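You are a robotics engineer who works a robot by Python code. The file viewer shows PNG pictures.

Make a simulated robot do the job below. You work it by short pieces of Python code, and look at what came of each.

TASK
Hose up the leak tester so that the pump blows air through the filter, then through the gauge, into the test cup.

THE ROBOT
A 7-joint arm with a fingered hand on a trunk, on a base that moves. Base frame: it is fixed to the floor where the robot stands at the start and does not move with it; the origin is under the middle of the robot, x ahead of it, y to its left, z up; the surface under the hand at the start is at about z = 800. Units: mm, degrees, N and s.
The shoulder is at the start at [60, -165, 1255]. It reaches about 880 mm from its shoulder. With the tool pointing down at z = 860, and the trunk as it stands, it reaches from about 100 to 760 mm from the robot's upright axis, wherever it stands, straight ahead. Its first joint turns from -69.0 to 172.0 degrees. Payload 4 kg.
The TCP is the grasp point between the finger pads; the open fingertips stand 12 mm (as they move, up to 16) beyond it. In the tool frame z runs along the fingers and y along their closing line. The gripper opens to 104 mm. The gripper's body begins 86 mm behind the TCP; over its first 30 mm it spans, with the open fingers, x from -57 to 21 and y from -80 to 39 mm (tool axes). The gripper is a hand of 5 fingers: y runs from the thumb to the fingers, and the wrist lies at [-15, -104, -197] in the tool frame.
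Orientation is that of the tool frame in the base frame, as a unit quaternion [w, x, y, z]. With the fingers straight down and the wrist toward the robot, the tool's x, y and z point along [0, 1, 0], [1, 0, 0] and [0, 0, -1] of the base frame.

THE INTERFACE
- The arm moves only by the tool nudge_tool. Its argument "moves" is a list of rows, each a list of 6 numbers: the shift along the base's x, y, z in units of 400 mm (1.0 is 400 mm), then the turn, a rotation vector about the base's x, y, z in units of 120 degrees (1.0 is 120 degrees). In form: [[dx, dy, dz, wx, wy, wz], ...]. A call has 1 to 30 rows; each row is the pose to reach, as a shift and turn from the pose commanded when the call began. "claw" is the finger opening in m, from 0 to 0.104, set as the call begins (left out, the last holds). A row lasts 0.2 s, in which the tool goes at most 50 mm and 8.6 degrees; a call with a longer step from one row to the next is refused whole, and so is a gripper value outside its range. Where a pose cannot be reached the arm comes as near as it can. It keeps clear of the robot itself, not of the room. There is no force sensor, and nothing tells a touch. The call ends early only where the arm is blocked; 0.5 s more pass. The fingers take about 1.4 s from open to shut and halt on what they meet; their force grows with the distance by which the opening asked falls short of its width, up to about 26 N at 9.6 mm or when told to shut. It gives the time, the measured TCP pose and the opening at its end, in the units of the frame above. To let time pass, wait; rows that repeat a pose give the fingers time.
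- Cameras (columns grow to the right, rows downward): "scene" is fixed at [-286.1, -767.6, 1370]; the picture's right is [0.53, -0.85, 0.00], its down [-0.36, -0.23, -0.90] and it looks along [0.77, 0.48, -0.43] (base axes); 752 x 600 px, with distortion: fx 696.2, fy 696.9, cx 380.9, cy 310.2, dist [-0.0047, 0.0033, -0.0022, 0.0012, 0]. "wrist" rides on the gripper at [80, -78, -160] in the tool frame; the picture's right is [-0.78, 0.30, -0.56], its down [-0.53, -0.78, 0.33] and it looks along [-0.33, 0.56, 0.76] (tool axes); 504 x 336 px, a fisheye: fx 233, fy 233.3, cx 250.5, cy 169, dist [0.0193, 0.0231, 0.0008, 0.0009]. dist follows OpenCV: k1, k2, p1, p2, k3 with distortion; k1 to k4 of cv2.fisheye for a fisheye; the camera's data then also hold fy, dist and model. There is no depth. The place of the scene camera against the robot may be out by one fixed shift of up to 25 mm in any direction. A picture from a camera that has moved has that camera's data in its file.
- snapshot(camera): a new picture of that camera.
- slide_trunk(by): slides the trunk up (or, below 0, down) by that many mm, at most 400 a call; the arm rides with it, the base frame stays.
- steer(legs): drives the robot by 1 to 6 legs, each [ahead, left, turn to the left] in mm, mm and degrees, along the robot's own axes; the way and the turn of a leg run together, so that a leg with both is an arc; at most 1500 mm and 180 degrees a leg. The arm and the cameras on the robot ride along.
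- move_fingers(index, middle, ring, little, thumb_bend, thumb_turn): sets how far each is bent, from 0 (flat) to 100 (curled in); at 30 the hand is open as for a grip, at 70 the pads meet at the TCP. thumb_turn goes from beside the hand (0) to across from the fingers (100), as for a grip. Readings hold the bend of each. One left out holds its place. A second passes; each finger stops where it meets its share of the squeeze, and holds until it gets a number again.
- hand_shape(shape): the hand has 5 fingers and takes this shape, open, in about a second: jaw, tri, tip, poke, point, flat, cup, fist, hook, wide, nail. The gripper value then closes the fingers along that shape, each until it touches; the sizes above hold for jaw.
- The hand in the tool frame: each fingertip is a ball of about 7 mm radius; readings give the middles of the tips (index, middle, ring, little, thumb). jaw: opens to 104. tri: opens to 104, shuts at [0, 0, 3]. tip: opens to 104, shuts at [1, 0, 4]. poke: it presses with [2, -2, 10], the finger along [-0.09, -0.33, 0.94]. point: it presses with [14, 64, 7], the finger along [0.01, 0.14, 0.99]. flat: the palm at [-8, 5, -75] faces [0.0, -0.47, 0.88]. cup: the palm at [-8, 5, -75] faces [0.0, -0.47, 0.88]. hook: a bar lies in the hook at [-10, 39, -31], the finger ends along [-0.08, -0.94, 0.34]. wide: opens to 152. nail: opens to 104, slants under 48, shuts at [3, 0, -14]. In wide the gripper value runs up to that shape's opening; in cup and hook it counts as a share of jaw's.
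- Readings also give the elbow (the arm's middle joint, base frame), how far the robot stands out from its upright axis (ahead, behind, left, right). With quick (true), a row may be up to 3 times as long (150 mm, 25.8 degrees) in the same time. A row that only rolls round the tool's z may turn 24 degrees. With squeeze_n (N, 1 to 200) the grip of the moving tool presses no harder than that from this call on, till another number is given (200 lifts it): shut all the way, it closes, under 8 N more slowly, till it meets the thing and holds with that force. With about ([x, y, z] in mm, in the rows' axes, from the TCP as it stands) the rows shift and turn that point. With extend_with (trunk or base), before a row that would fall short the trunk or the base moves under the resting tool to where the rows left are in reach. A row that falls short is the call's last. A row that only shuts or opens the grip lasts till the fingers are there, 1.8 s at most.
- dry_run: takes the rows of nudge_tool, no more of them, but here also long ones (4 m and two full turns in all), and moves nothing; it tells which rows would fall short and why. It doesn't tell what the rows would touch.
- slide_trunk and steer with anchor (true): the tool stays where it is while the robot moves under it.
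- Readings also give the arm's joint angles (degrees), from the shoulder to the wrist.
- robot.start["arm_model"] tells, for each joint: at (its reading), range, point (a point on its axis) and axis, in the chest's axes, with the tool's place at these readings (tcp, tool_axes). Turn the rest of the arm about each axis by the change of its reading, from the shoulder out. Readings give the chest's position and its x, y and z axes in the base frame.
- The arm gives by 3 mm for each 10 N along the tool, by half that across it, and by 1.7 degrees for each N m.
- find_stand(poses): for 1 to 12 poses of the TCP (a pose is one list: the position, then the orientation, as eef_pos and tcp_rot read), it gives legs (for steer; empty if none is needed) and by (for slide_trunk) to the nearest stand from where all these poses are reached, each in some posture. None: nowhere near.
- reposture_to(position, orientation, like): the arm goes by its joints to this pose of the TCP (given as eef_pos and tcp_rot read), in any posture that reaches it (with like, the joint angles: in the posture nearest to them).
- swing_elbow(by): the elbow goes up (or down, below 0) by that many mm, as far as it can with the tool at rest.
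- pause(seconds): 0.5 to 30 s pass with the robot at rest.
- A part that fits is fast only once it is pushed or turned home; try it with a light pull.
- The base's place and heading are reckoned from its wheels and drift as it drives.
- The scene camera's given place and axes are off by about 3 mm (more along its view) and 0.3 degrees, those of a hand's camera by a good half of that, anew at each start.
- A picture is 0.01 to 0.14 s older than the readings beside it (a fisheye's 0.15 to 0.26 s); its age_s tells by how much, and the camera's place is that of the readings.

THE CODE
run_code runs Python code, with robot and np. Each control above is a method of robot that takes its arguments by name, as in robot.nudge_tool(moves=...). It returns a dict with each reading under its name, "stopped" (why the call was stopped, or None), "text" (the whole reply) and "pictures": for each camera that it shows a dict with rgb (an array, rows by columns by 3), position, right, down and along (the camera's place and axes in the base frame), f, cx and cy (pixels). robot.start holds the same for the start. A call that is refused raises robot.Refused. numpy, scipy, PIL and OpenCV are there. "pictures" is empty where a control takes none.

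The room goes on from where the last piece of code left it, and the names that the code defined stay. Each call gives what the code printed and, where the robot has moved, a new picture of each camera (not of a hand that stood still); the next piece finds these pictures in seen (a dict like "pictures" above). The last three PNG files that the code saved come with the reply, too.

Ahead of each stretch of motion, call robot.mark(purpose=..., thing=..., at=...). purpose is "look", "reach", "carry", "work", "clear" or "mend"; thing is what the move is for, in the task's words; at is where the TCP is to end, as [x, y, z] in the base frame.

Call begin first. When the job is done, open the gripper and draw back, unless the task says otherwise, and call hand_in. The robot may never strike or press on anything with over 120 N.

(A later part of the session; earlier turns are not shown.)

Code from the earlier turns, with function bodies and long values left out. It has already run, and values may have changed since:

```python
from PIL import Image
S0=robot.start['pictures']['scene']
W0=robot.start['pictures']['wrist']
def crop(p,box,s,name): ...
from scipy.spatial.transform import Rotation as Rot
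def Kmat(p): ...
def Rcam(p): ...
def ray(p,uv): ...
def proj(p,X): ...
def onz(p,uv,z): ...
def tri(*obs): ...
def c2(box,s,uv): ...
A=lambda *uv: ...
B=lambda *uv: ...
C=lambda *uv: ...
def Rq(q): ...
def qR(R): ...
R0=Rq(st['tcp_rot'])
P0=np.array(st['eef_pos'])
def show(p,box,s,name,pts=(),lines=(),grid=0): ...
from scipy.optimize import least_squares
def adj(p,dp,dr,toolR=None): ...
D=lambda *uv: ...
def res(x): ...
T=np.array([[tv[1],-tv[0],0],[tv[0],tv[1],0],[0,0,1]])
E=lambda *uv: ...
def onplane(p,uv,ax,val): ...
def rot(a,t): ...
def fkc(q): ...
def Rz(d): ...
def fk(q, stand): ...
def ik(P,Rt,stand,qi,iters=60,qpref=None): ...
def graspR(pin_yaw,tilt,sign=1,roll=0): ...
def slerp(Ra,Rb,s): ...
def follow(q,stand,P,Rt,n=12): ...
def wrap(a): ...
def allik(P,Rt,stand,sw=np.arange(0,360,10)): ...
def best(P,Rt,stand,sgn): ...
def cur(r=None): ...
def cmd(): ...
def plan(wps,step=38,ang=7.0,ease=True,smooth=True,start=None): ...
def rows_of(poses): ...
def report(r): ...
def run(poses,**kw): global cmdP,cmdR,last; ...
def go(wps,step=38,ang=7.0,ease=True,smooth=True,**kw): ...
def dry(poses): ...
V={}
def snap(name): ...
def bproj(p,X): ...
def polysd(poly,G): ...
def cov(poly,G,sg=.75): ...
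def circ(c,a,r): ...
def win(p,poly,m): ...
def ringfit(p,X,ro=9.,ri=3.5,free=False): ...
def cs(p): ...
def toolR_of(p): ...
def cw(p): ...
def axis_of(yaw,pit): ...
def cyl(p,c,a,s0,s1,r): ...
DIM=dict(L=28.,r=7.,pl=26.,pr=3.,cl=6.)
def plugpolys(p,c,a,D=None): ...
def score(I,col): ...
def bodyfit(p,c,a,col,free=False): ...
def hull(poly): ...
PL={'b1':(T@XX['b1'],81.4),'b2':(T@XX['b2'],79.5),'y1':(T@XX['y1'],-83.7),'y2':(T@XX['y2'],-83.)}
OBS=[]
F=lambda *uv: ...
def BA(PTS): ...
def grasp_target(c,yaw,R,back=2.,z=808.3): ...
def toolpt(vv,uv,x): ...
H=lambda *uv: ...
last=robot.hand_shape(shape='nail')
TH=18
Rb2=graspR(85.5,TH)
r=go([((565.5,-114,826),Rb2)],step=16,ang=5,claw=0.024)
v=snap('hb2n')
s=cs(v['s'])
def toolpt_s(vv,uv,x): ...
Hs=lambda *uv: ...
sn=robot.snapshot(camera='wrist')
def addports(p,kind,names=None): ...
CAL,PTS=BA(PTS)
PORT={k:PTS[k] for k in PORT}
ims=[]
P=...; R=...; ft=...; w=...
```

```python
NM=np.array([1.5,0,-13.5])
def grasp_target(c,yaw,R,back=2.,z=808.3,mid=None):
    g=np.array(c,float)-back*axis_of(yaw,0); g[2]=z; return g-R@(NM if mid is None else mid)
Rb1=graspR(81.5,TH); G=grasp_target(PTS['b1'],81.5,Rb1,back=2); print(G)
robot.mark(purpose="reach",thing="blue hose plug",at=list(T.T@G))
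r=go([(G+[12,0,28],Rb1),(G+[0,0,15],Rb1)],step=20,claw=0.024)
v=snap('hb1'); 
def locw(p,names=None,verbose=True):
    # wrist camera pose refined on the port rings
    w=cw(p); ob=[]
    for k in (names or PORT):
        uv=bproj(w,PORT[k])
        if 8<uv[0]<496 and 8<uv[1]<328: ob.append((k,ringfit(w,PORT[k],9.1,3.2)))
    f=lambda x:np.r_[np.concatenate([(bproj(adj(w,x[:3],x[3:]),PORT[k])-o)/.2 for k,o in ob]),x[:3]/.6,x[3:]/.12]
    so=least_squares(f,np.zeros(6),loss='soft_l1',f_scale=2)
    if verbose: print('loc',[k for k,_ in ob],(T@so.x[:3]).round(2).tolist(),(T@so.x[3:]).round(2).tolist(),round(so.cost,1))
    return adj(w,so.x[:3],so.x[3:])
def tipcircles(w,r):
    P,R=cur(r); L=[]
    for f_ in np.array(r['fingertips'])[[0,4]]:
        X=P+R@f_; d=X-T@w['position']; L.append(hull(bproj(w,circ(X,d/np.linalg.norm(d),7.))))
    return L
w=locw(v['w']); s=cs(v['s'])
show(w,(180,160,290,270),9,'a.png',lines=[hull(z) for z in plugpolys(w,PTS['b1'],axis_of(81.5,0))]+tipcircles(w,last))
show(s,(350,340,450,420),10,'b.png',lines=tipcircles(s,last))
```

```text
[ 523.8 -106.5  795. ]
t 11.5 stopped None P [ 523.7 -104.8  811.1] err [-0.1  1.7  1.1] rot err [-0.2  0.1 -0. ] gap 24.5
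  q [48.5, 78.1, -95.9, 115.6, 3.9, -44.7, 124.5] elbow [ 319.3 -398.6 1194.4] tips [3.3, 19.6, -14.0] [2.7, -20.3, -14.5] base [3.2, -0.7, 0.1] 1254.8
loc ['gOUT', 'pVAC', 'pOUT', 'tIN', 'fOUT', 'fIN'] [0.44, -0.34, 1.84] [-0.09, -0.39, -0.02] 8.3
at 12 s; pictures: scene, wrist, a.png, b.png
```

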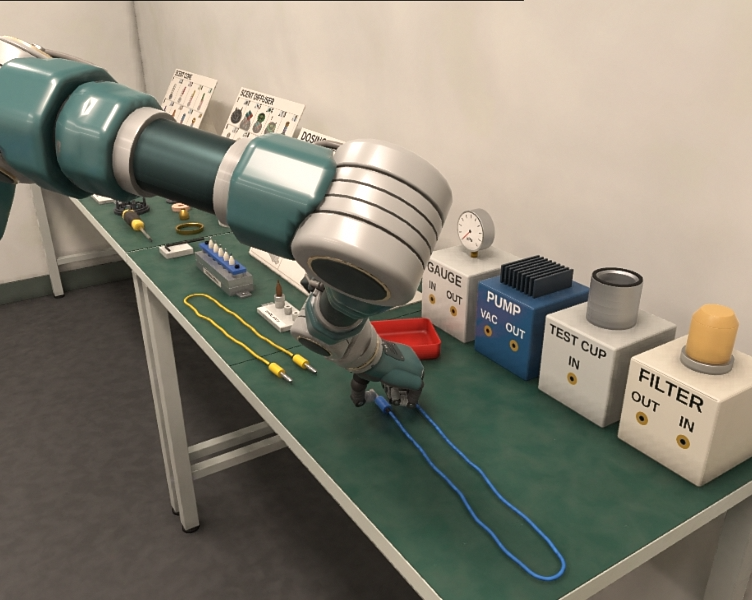

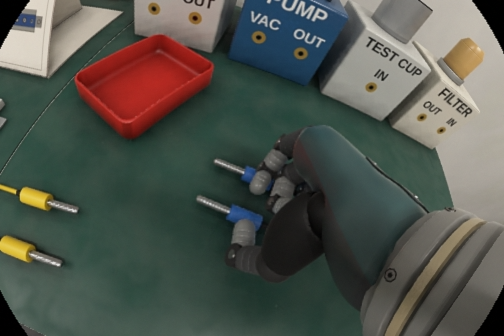

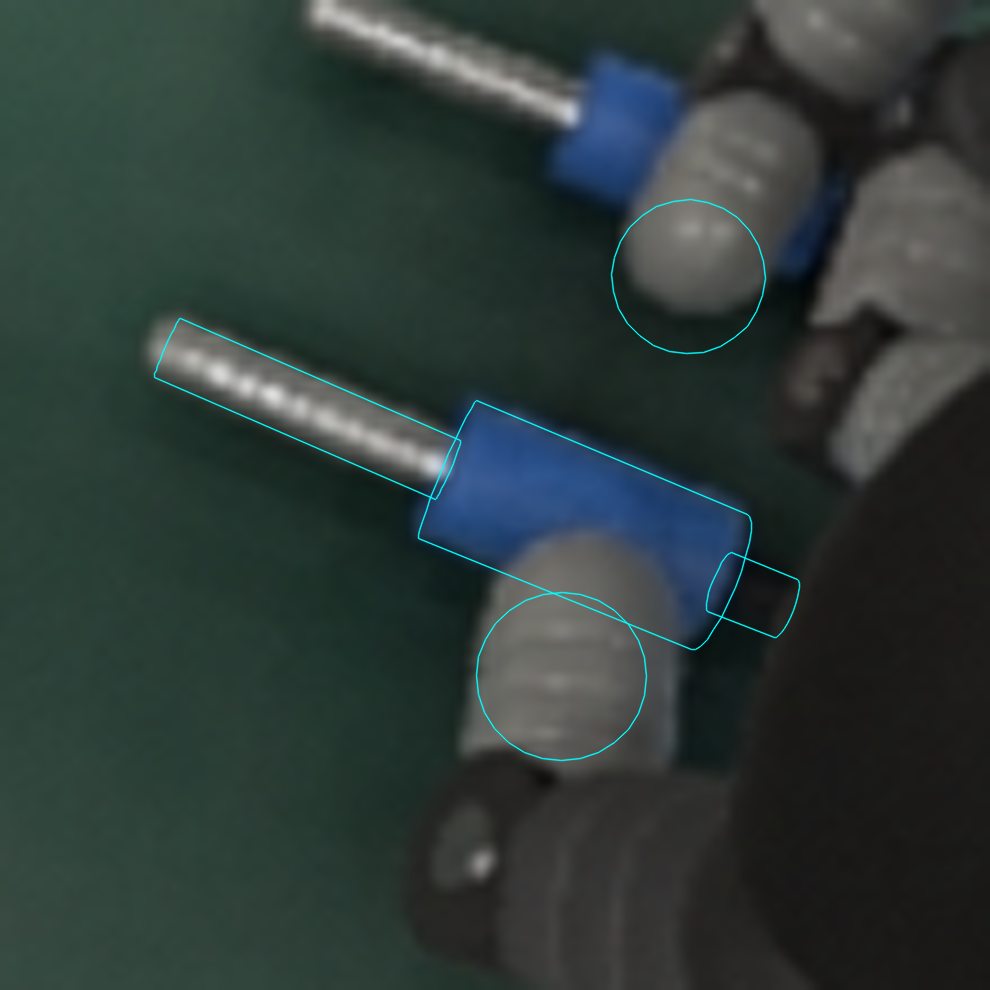

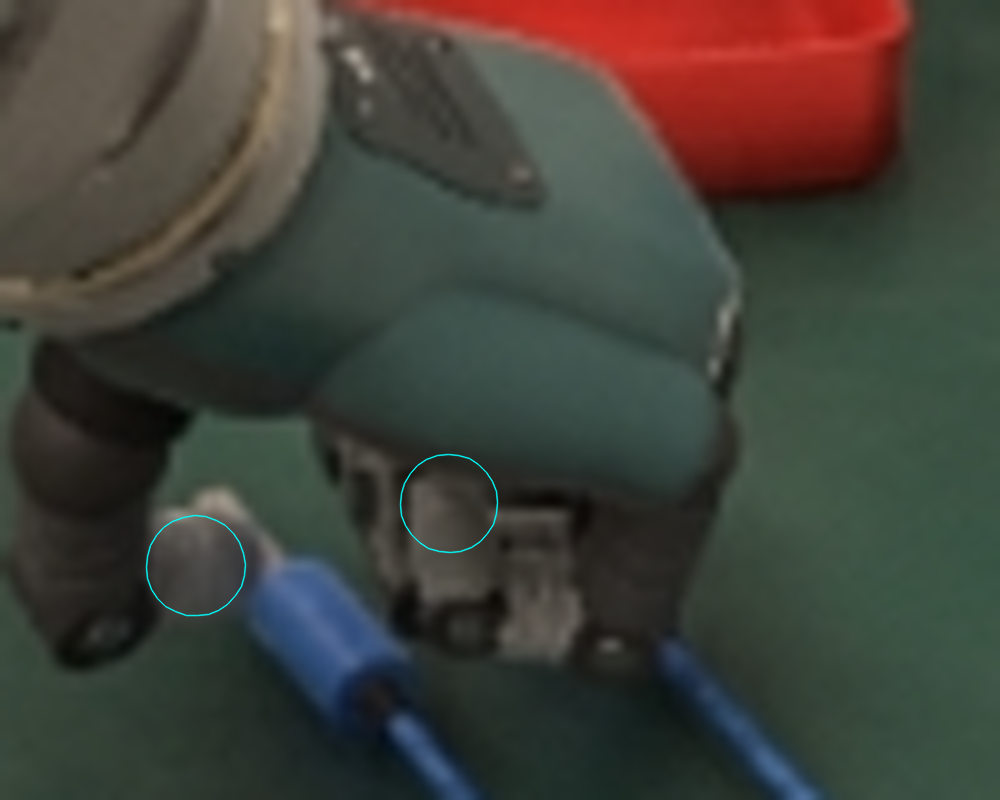

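```python
NM=np.array([3,0,-14.2])
G=grasp_target(PTS['b1'],81.5,Rb1,back=2,z=808.0)+[-1.5,0,0]; e=cur()[0]-cmd()[0]; e[2]=0.5; print(G)
r=go([(G-e,Rb1)],step=8)
r=run([cmd()],claw=0.0,squeeze_n=5)
v=snap('cb1'); w=locw(v['w']); s=cs(v['s'])
show(w,(180,160,290,270),9,'a.png',lines=[hull(z) for z in plugpolys(w,PTS['b1'],axis_of(81.5,0))]+tipcircles(w,last))
show(s,(350,350,450,430),10,'b.png',lines=tipcircles(s,last))
```

```text
[ 522.1 -107.7  793.6]
t 12.9 stopped None P [ 521.4 -109.2  793.4] err [-0.7  0.2  0.3] rot err [-0.3  0.  -0. ] gap 23.9
  q [46.3, 76.8, -96.0, 113.5, 0.8, -43.8, 127.1] elbow [ 317.2 -392.  1184.2] tips [2.1, 19.1, -14.3] [2.7, -20.3, -14.5] base [3.2, -0.7, 0.1] 1254.7
t 14.5 stopped None P [ 521.6 -109.1  793.6] err [-0.6  0.3  0.5] rot err [-0.3  0.  -0. ] gap 8.6
  q [46.3, 76.9, -96.0, 113.5, 0.8, -43.8, 127.1] elbow [ 317.2 -392.  1184.2] tips [3.5, 11.0, -12.9] [2.7, -12.8, -16.7] base [3.2, -0.7, 0.1] 1254.8
loc ['pVAC', 'pOUT', 'tIN', 'fOUT', 'fIN'] [-0.81, 0.23, -0.05] [-0.03, 0.07, -0.1] 1.9
at 15 s; pictures: scene, wrist, a.png, b.png
```

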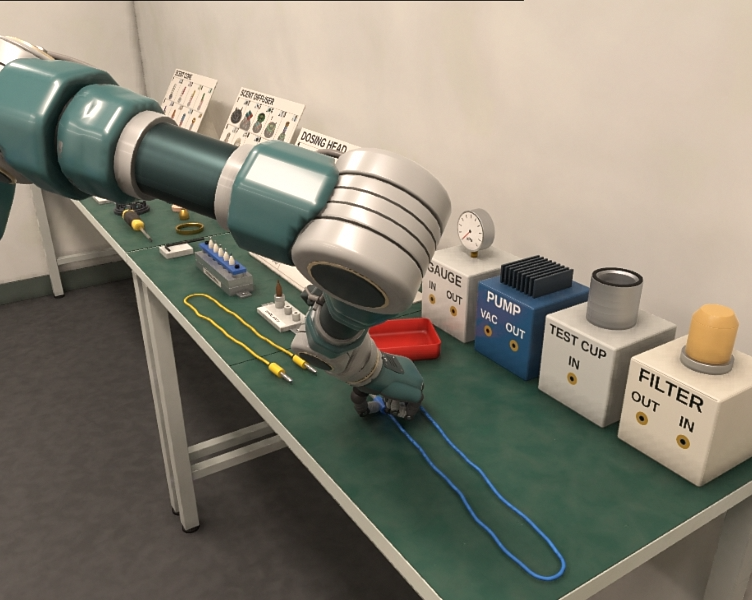

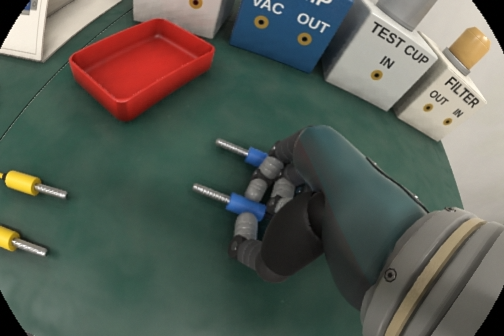

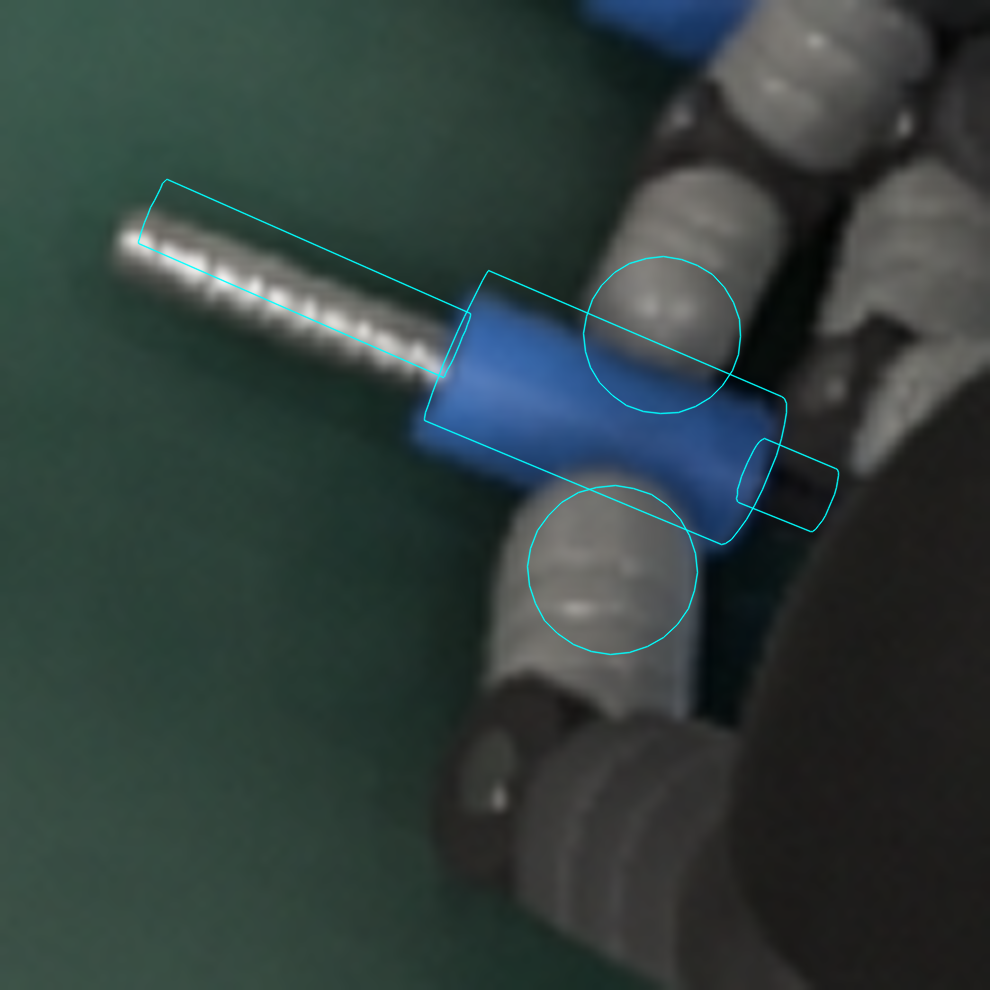

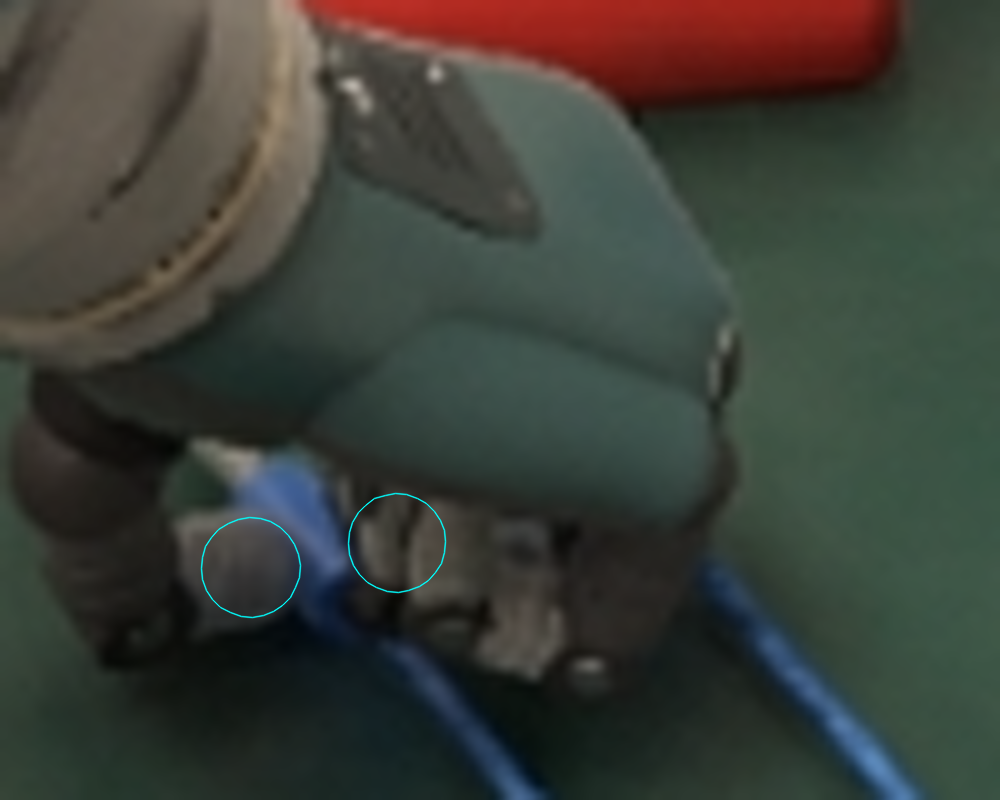

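```python
robot.mark(purpose="carry",thing="blue hose plug to filter IN",at=list(T.T@np.array([728,-430,838.])))
P,R=cmd()
r=run([(P+[0,0,h],R) for h in (6,14,22,30,38,44)])
v=snap('lb1'); w=locw(v['w']); s=cs(v['s'])
Pc,Rc=cur(V['cb1']['r']); hc=Rc.T@(PTS['b1']+[-2.5,0,0]-Pc); ha=Rc.T@axis_of(83,0); print(hc,ha.round(3).tolist())
P,R=cur()
show(cw(v['w']),(180,160,290,270),9,'a.png',lines=[hull(z) for z in plugpolys(cw(v['w']),P+R@hc,R@ha)])
show(s,(340,330,440,420),10,'b.png',lines=[hull(z) for z in plugpolys(s,P+R@hc,R@ha)])
```

```text
t 16.1 stopped None P [ 521.1 -107.9  838.5] err [-1.1  1.5  1.4] rot err [-0.3  0.  -0. ] gap 8.2
  q [49.4, 81.7, -93.8, 119.8, 7.8, -45.6, 120.8] elbow [ 308.3 -408.6 1210.1] tips [3.5, 11.0, -12.9] [3.6, -13.0, -15.4] base [3.2, -0.7, 0.1] 1254.8
loc ['gIN', 'gOUT', 'pVAC', 'pOUT', 'tIN', 'fOUT', 'fIN'] [0.36, -0.42, -1.0] [-0.07, 0.14, 0.02] 2.7
[  6.   -0.7 -12.9] [0.953, -0.027, 0.303]
at 16 s; pictures: scene, wrist, a.png, b.png
```

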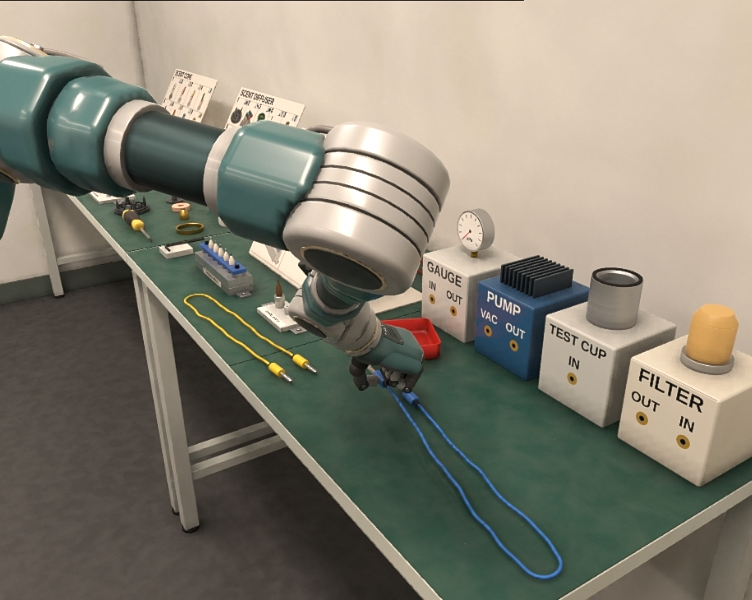

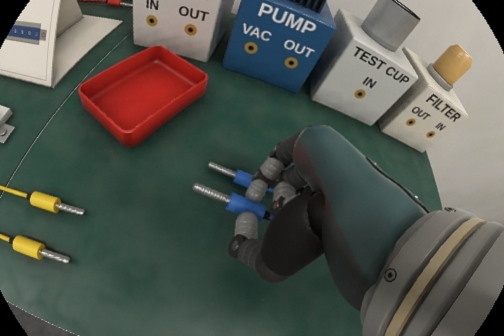

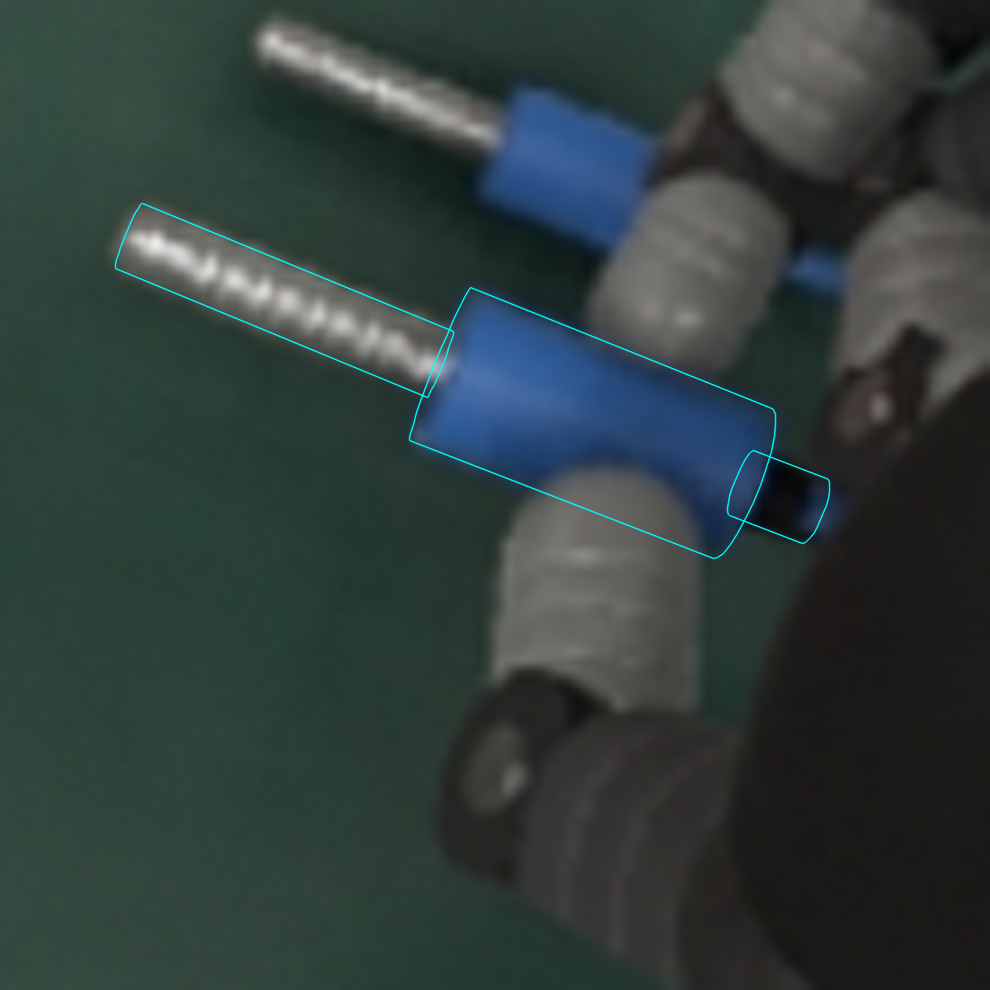

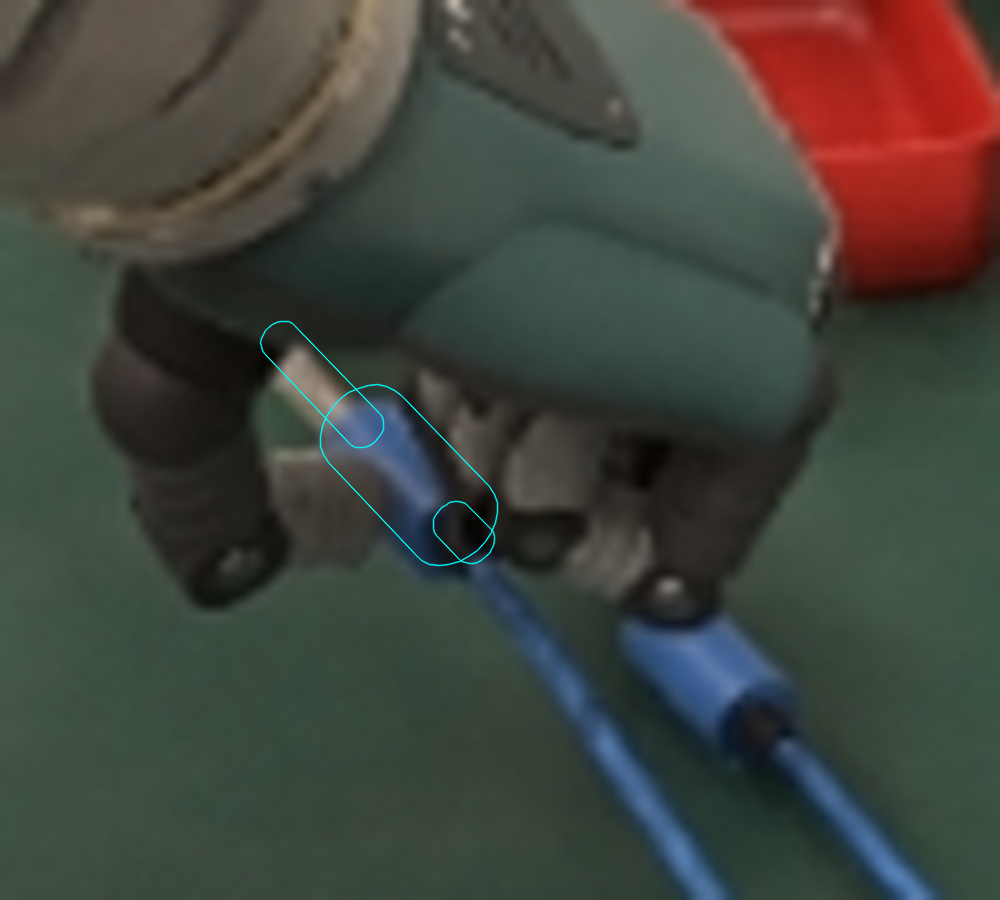

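```python
show(s,(270,260,400,400),7,'c.png',pts=[proj(s,w['position'])])
TIPL=DIM['L']/2+DIM['pl']
def align(a,b):
    c=np.cross(a,b); n=np.linalg.norm(c)
    return np.eye(3) if n<1e-9 else rot(c/n,np.arctan2(n,a@b))
def pose_tip(tip,yaw,roll=0,pit=0):
    R=graspR(yaw,TH,1,roll); R=align(R@ha,axis_of(yaw,pit))@R
    return np.array(tip,float)-R@(hc+ha*TIPL),R
pp=PORT['fIN']
wps=[pose_tip((625,-105,875),55),pose_tip((700,-220,878),20,-5),pose_tip((715,-350,868),3,-12),pose_tip(pp+[-25,0,0],0,-15)]
pl=plan(wps,step=30,ang=6); print(len(pl)); dry(pl)
r=run(pl)
v=snap('pre1'); w=locw(v['w']); s=cs(v['s']); P,R=cur()
def views(w,s,c,a,port=None):
    for p,nm,hw,k in ((w,'a.png',55,9),(s,'b.png',45,11)):
        m=bproj(p,c+a*25).round().astype(int); H_,W_=p['rgb'].shape[:2]
        L=[hull(z) for z in plugpolys(p,c,a)[:2]]
        show(p,(max(m[0]-hw,0),max(m[1]-hw+10,0),min(m[0]+hw,W_),min(m[1]+hw-10,H_)),k,nm,lines=L,pts=[bproj(p,PORT[port])] if port else ())
        print(nm,'box',max(m[0]-hw,0),max(m[1]-hw+10,0),k)
views(cw(v['w']),s,P+R@hc,R@ha,'fIN')
```

```text
19
every row is in reach
fingertips at the last pose, as now bent (base frame): [[429.0, -681.0, 854.0], [417.0, -649.0, 887.0], [403.0, -639.0, 888.0], [392.0, -632.0, 889.0], [439.0, -659.0, 849.0]]
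t 20.3 stopped None P [ 674.5 -434.2  837.9] err [-1.5  0.7  0.7] rot err [-0.   0.4  0. ] gap 8.2
  q [54.7, 70.4, -89.7, 69.4, 33.8, -76.0, 144.3] elbow [ 352.3 -365.7 1174.6] tips [3.0, 10.3, -12.8] [3.6, -13.0, -15.4] base [3.2, -0.7, 0.1] 1251.0
loc ['fOUT', 'fIN'] [0.56, 1.67, -1.02] [0.56, 0.1, -0.34] 108.4
a.png box 159 151 9
b.png box 614 418 11
at 20 s; pictures: scene, wrist, c.png, a.png, b.png
```

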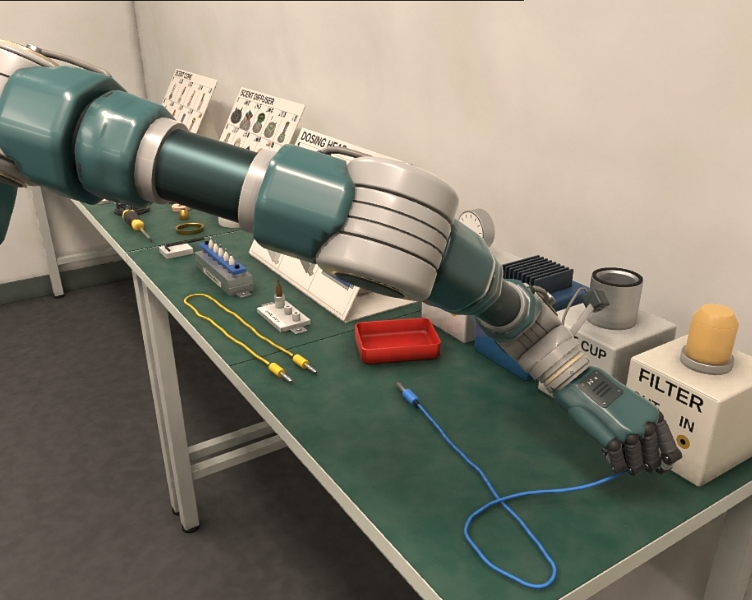

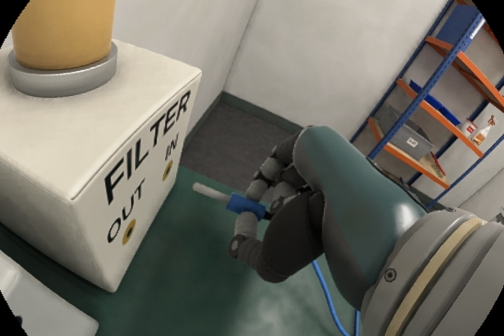

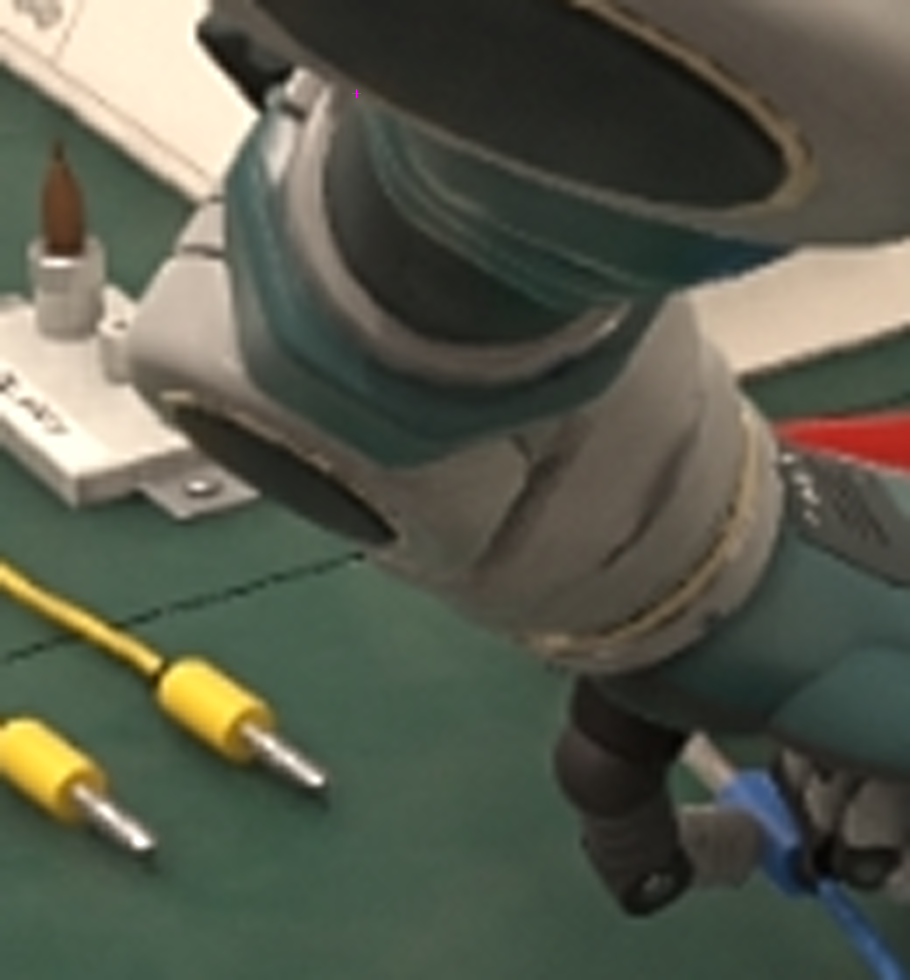

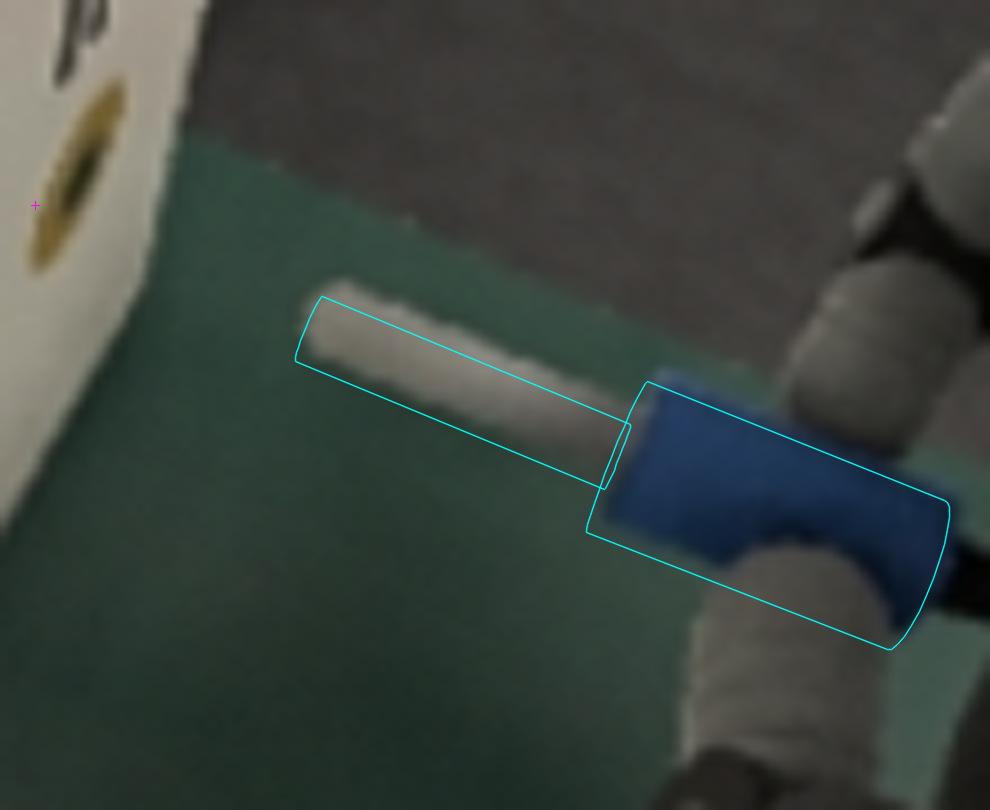

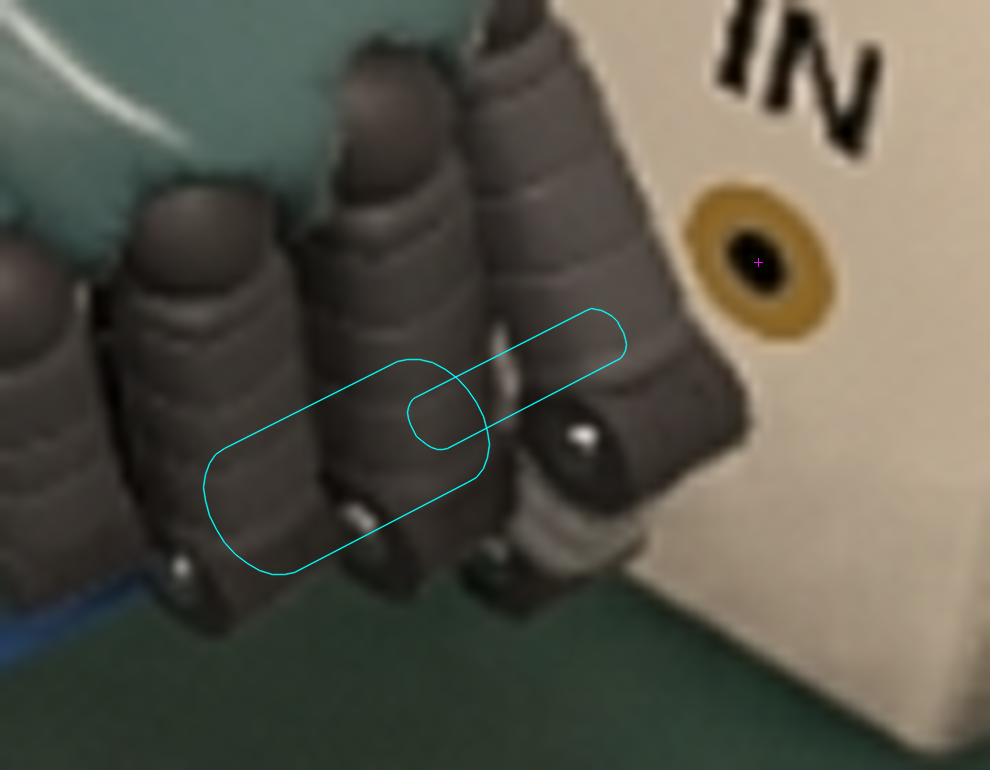

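```python
def ringfit(p,X,ro=9.1,ri=3.2,search=0):
    c=bproj(p,X); po=bproj(p,circ(X,[1,0,0],ro))-c; pi=bproj(p,circ(X,[1,0,0],ri))-c; x=np.zeros(2)
    if search:
        G,I=win(p,po+c,search); sc=np.clip((I[:,0]-I[:,2])/(I.sum(1)+30)-.1,0,None)
        if sc.sum()>0: x=(G*sc[:,None]).sum(0)/sc.sum()-c
    for m in (3.5,2.5):
        G,I=win(p,po+c+x,m)
        def f(x):
            a=cov(po+c+x,G); b=cov(pi+c+x,G); M=np.c_[1-a,a-b,b]
            return (M@np.linalg.lstsq(M,I,rcond=None)[0]-I).ravel()
        x=least_squares(f,x,loss='soft_l1',f_scale=10).x
    return c+x
p=v['w']; oo={k:ringfit(cw(p),PORT[k],search=9) for k in ('fIN','fOUT')}
for k in oo: print(k,oo[k],oo[k]-bproj(cw(p),PORT[k])); OBS.append((p,'w',k,oo[k]))
for nm,ks in (('hb1',['pVAC','pOUT','tIN','fOUT','fIN']),('cb1',['pVAC','pOUT','tIN','fOUT','fIN']),('lb1',None)): addports(V[nm]['w'],'w',ks)
CAL,PTS=BA(PTS)
for k in PTS: print(k,PTS[k])
PORT={k:PTS[k] for k in PORT}
for k in oo: print(k,oo[k]-bproj(cw(p),PORT[k]))
show(p,(100,130,220,260),8,'a.png',pts=list(oo.values()))
print(p['position'],p['age_s'],last['eef_pos'], Rq(last['tcp_rot']).T@(p['position']-np.array(last['eef_pos'])))
```

```text
fIN [167.3 170.2] [ 4.9 -3.1]
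fOUT [128.8 231.6] [ 5.8 -4.4]
pVAC [-1.6  2.7] pOUT [-1.7  2.6] tIN [-1.8  2.2] fOUT [-1.8  1.9] fIN [-1.7  1.8] 
pVAC [ 0.  -0.6] pOUT [-0.1 -0.7] tIN [-0.3 -0.8] fOUT [-0.4 -0.8] fIN [-0.4 -0.8] 
gIN [-0.3 -1.3] gOUT [-0.2 -1.3] pVAC [-0.  -1.2] pOUT [ 0.1 -1.1] tIN [ 0.3 -0.8] fOUT [ 0.3 -0.5] fIN [ 0.4 -0.4] 
cost 50.617181233375135 265
[-0.11, 2.29, -18.18, 0.1, -0.18, 0.2, -1.48, 0.7, -1.06, -0.09, -0.07, 0.33]
[[-0.26, -0.1, 0.24, -0.05, 0.04, 0.05], [0.54, -0.03, 0.01, 0.02, -0.05, 0.06], [-0.02, -0.09, 0.11, 0.0, -0.02, -0.04], [0.14, 0.55, -0.42, 0.05, 0.06, 0.01], [-0.49, -0.43, 0.2, 0.02, -0.02, -0.16], [0.31, 0.38, -0.27, 0.06, -0.03, 0.02], [0.24, -0.42, 1.7, -0.25, -0.29, -0.02], [-0.55, 0.38, -0.17, 0.03, 0.09, -0.09], [0.08, -0.39, -1.01, 0.01, 0.15, 0.01]]
gIN [743.7  72.7 851.5]
gOUT [743.6  12.8 851.5]
pVAC [743.7 -75.2 851.5]
pOUT [ 743.7 -135.2  851.4]
tIN [ 743.5 -253.5  851.4]
fOUT [ 743.2 -372.   851.6]
fIN [ 742.9 -432.1  851.6]
b1 [ 521.8 -107.6  808.5]
b2 [ 566.  -113.4  808.5]
y1 [436.6  69.3 808.6]
y2 [480.8  72.8 808.6]
fIN [ 0.7 -0.8]
fOUT [ 0.7 -1. ]
[ 511.3 -577.3  990.1] 0.229 [433.3, -675.1, 837.9] [  80.   -78.5 -162. ]
at 20 s; pictures: a.png
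```

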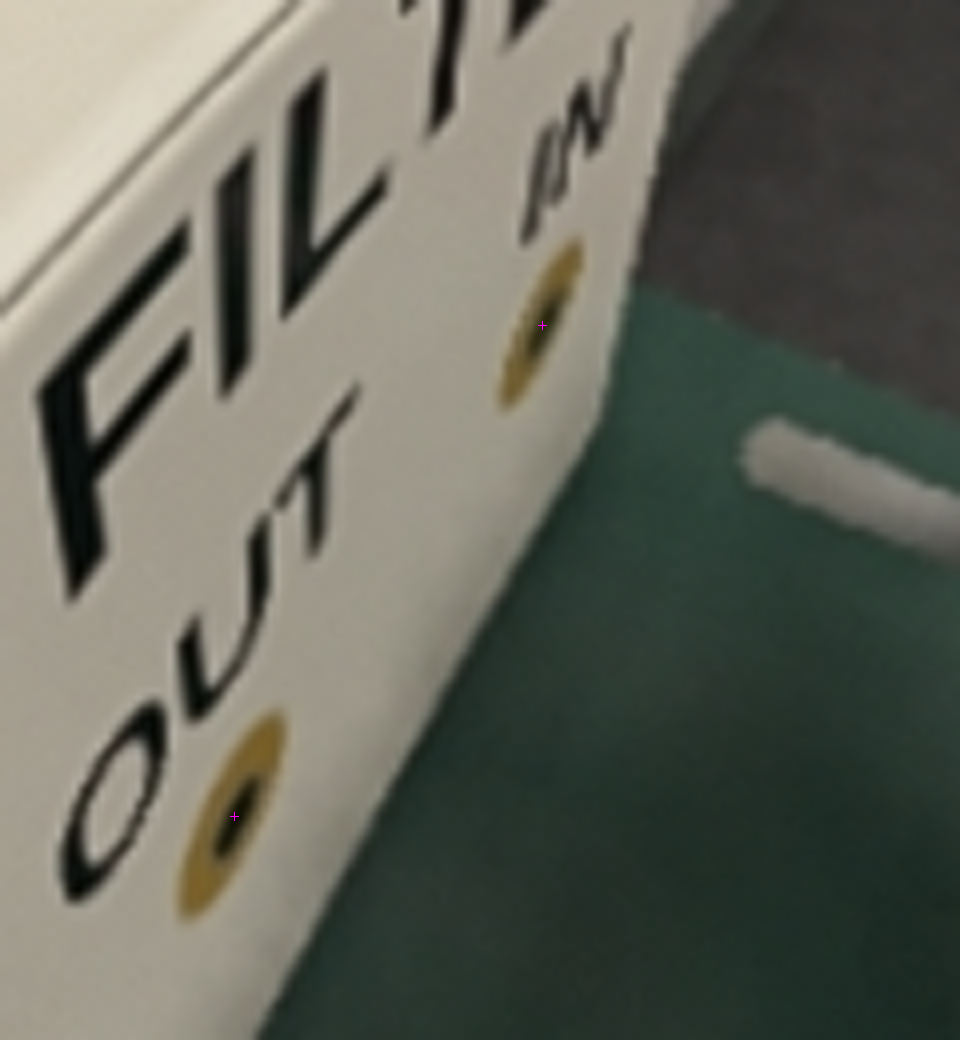

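```python
import time
for nm,vv in V.items():
    R=Rq(vv['r']['tcp_rot']); print(nm,R.T@(vv['w']['position']-np.array(vv['r']['eef_pos'])),np.degrees(Rot.from_matrix(toolR_of(vv['w'])@R.T).as_rotvec()).round(2).tolist())
for p in (v['w'],seen['wrist'],robot.snapshot(camera='wrist')['pictures']['wrist'],robot.snapshot(camera='wrist')['pictures']['wrist']):
    print(p['position'],p['along'].tolist(),p['age_s'],[ringfit(cw(p),PORT[k],search=8).round(2).tolist() for k in ('fIN','fOUT')])
print(W0['position'],R0.T@(W0['position']-P0))
```

```text
hb2 [  80.1  -79.6 -160.5] [0.14, -0.01, -0.08]
gb2 [  79.9  -79.3 -160.2] [0.15, -0.16, 0.05]
cb2 [  80.6  -78.3 -159.8] [0.19, -0.11, -0.16]
lb2 [  80.6  -78.5 -161.5] [0.06, -0.1, 0.11]
hb2n [  81.4  -76.9 -160.4] [0.23, -0.03, 0.07]
hb1 [  81.1  -78.1 -160.2] [0.27, -0.11, -0.06]
cb1 [  80.6  -77.3 -161.3] [0.29, -0.22, 0.07]
lb1 [  79.1  -78.2 -160.5] [0.35, -0.19, -0.09]
pre1 [  80.   -78.5 -162. ] [-0.25, 0.01, -0.06]
[ 511.3 -577.3  990.1] [-0.4104, -0.6381, -0.6514] 0.229 [[167.27, 170.14], [128.78, 231.54]]
[ 511.3 -577.3  990.1] [-0.4104, -0.6381, -0.6514] 0.229 [[167.27, 170.14], [128.78, 231.54]]
[ 511.3 -577.3  990.1] [-0.4104, -0.6381, -0.6514] 0.229 [[167.28, 170.14], [128.78, 231.54]]
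[ 511.3 -577.3  990.1] [-0.4104, -0.6381, -0.6514] 0.229 [[167.28, 170.13], [128.78, 231.54]]
[ 285.7 -429.4 1369.3] [  80.8  -78.7 -161.3]
at 20 s; pictures: none, as the robot has not moved
```

```python
robot.mark(purpose="look",thing="blue hose plug",at=list(T.T@pose_tip(PORT['fIN']+[-25,0,0],-10,-15,17)[0]))
P,R=cmd(); tip=P+R@(hc+ha*TIPL)
pl=plan([pose_tip(tip,-10,-15,17)],ang=6); dry(pl)
r=run(pl)
def snap(name):
    time.sleep(.6)
    w=robot.snapshot(camera='wrist'); s=robot.snapshot(camera='scene')
    V[name]=dict(w=w['pictures']['wrist'],s=s['pictures']['scene'],r=last); return V[name]
v=snap('look1'); s=cs(v['s']); P,R=cur()
views(cw(v['w']),s,P+R@hc,R@ha,'fIN')
```

```text
every row is in reach
fingertips at the last pose, as now bent (base frame): [[433.0, -673.0, 840.0], [419.0, -635.0, 865.0], [407.0, -623.0, 861.0], [397.0, -615.0, 858.0], [447.0, -655.0, 836.0]]
t 21.6 stopped None P [ 680.  -426.1  826.5] err [-1.7  2.   1.7] rot err [-0.1  0.4  0.2] gap 8.2
  q [50.1, 65.7, -88.3, 67.0, 27.1, -79.4, 168.4] elbow [ 361.2 -348.2 1150.6] tips [3.0, 10.3, -12.8] [3.6, -13.0, -15.4] base [3.2, -0.7, 0.1] 1251.0
a.png box 160 147 9
b.png box 611 418 11
at 22 s; pictures: scene, wrist, a.png, b.png
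```

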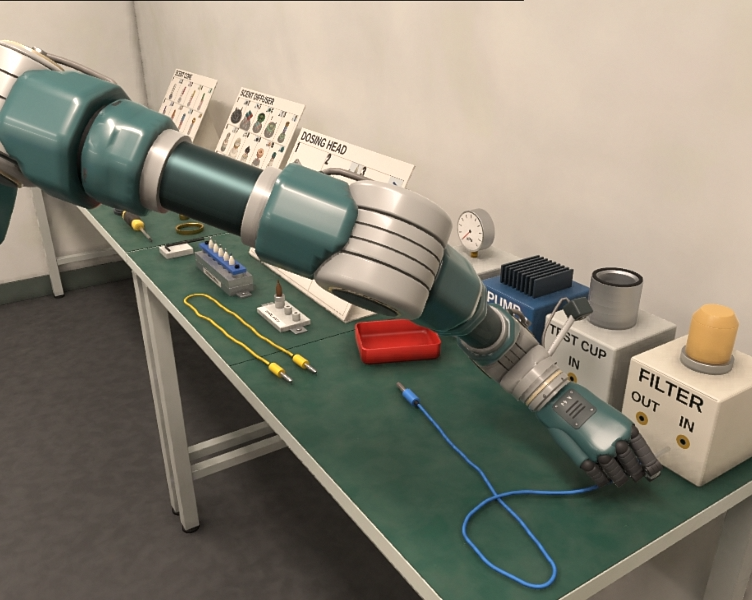

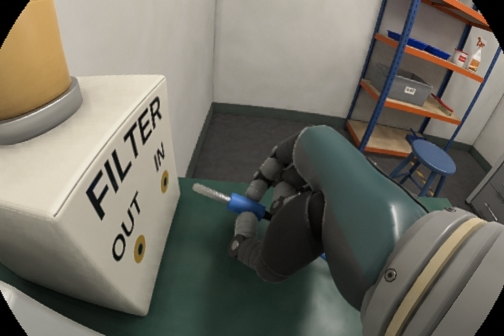

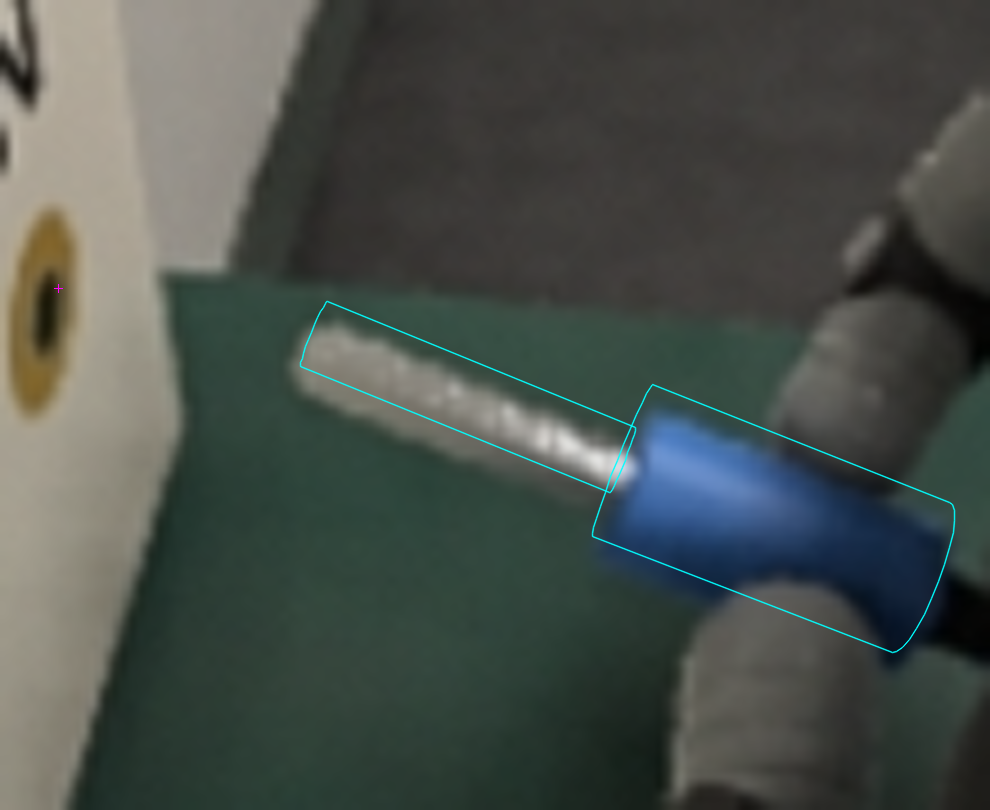

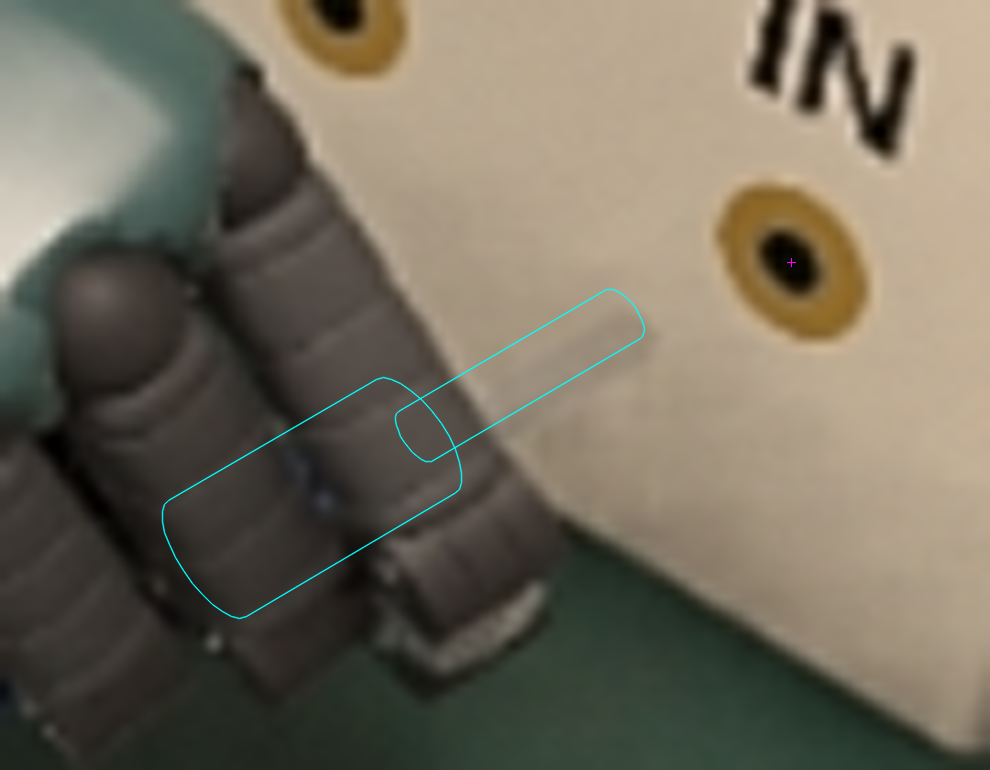

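```python
def diffpic(p,ref,gain=4):
    a=p['rgb'].astype(float); b=ref['rgb'].astype(float); q=dict(p); q['rgb']=np.clip(128+gain*(a-b),0,255).astype(np.uint8); return q
show(diffpic(s,S0,3),(635,425,700,475),15,'a.png')
q=dict(s); a=s['rgb'].astype(float); q['rgb']=np.clip((a-np.array([170,150,125]))*4+128,0,255).astype(np.uint8)
show(q,(635,425,700,475),15,'b.png')
ims=[]
for nm in ('cb1','lb1','pre1','look1'):
    show(V[nm]['w'],(185,172,275,227),6,'c.png'); ims.append(np.array(Image.open('c.png')))
Image.fromarray(np.vstack([np.hstack(ims[:2]),np.hstack(ims[2:])])).save('c.png')
```

```text
at 22 s; pictures: a.png, b.png, c.png
```

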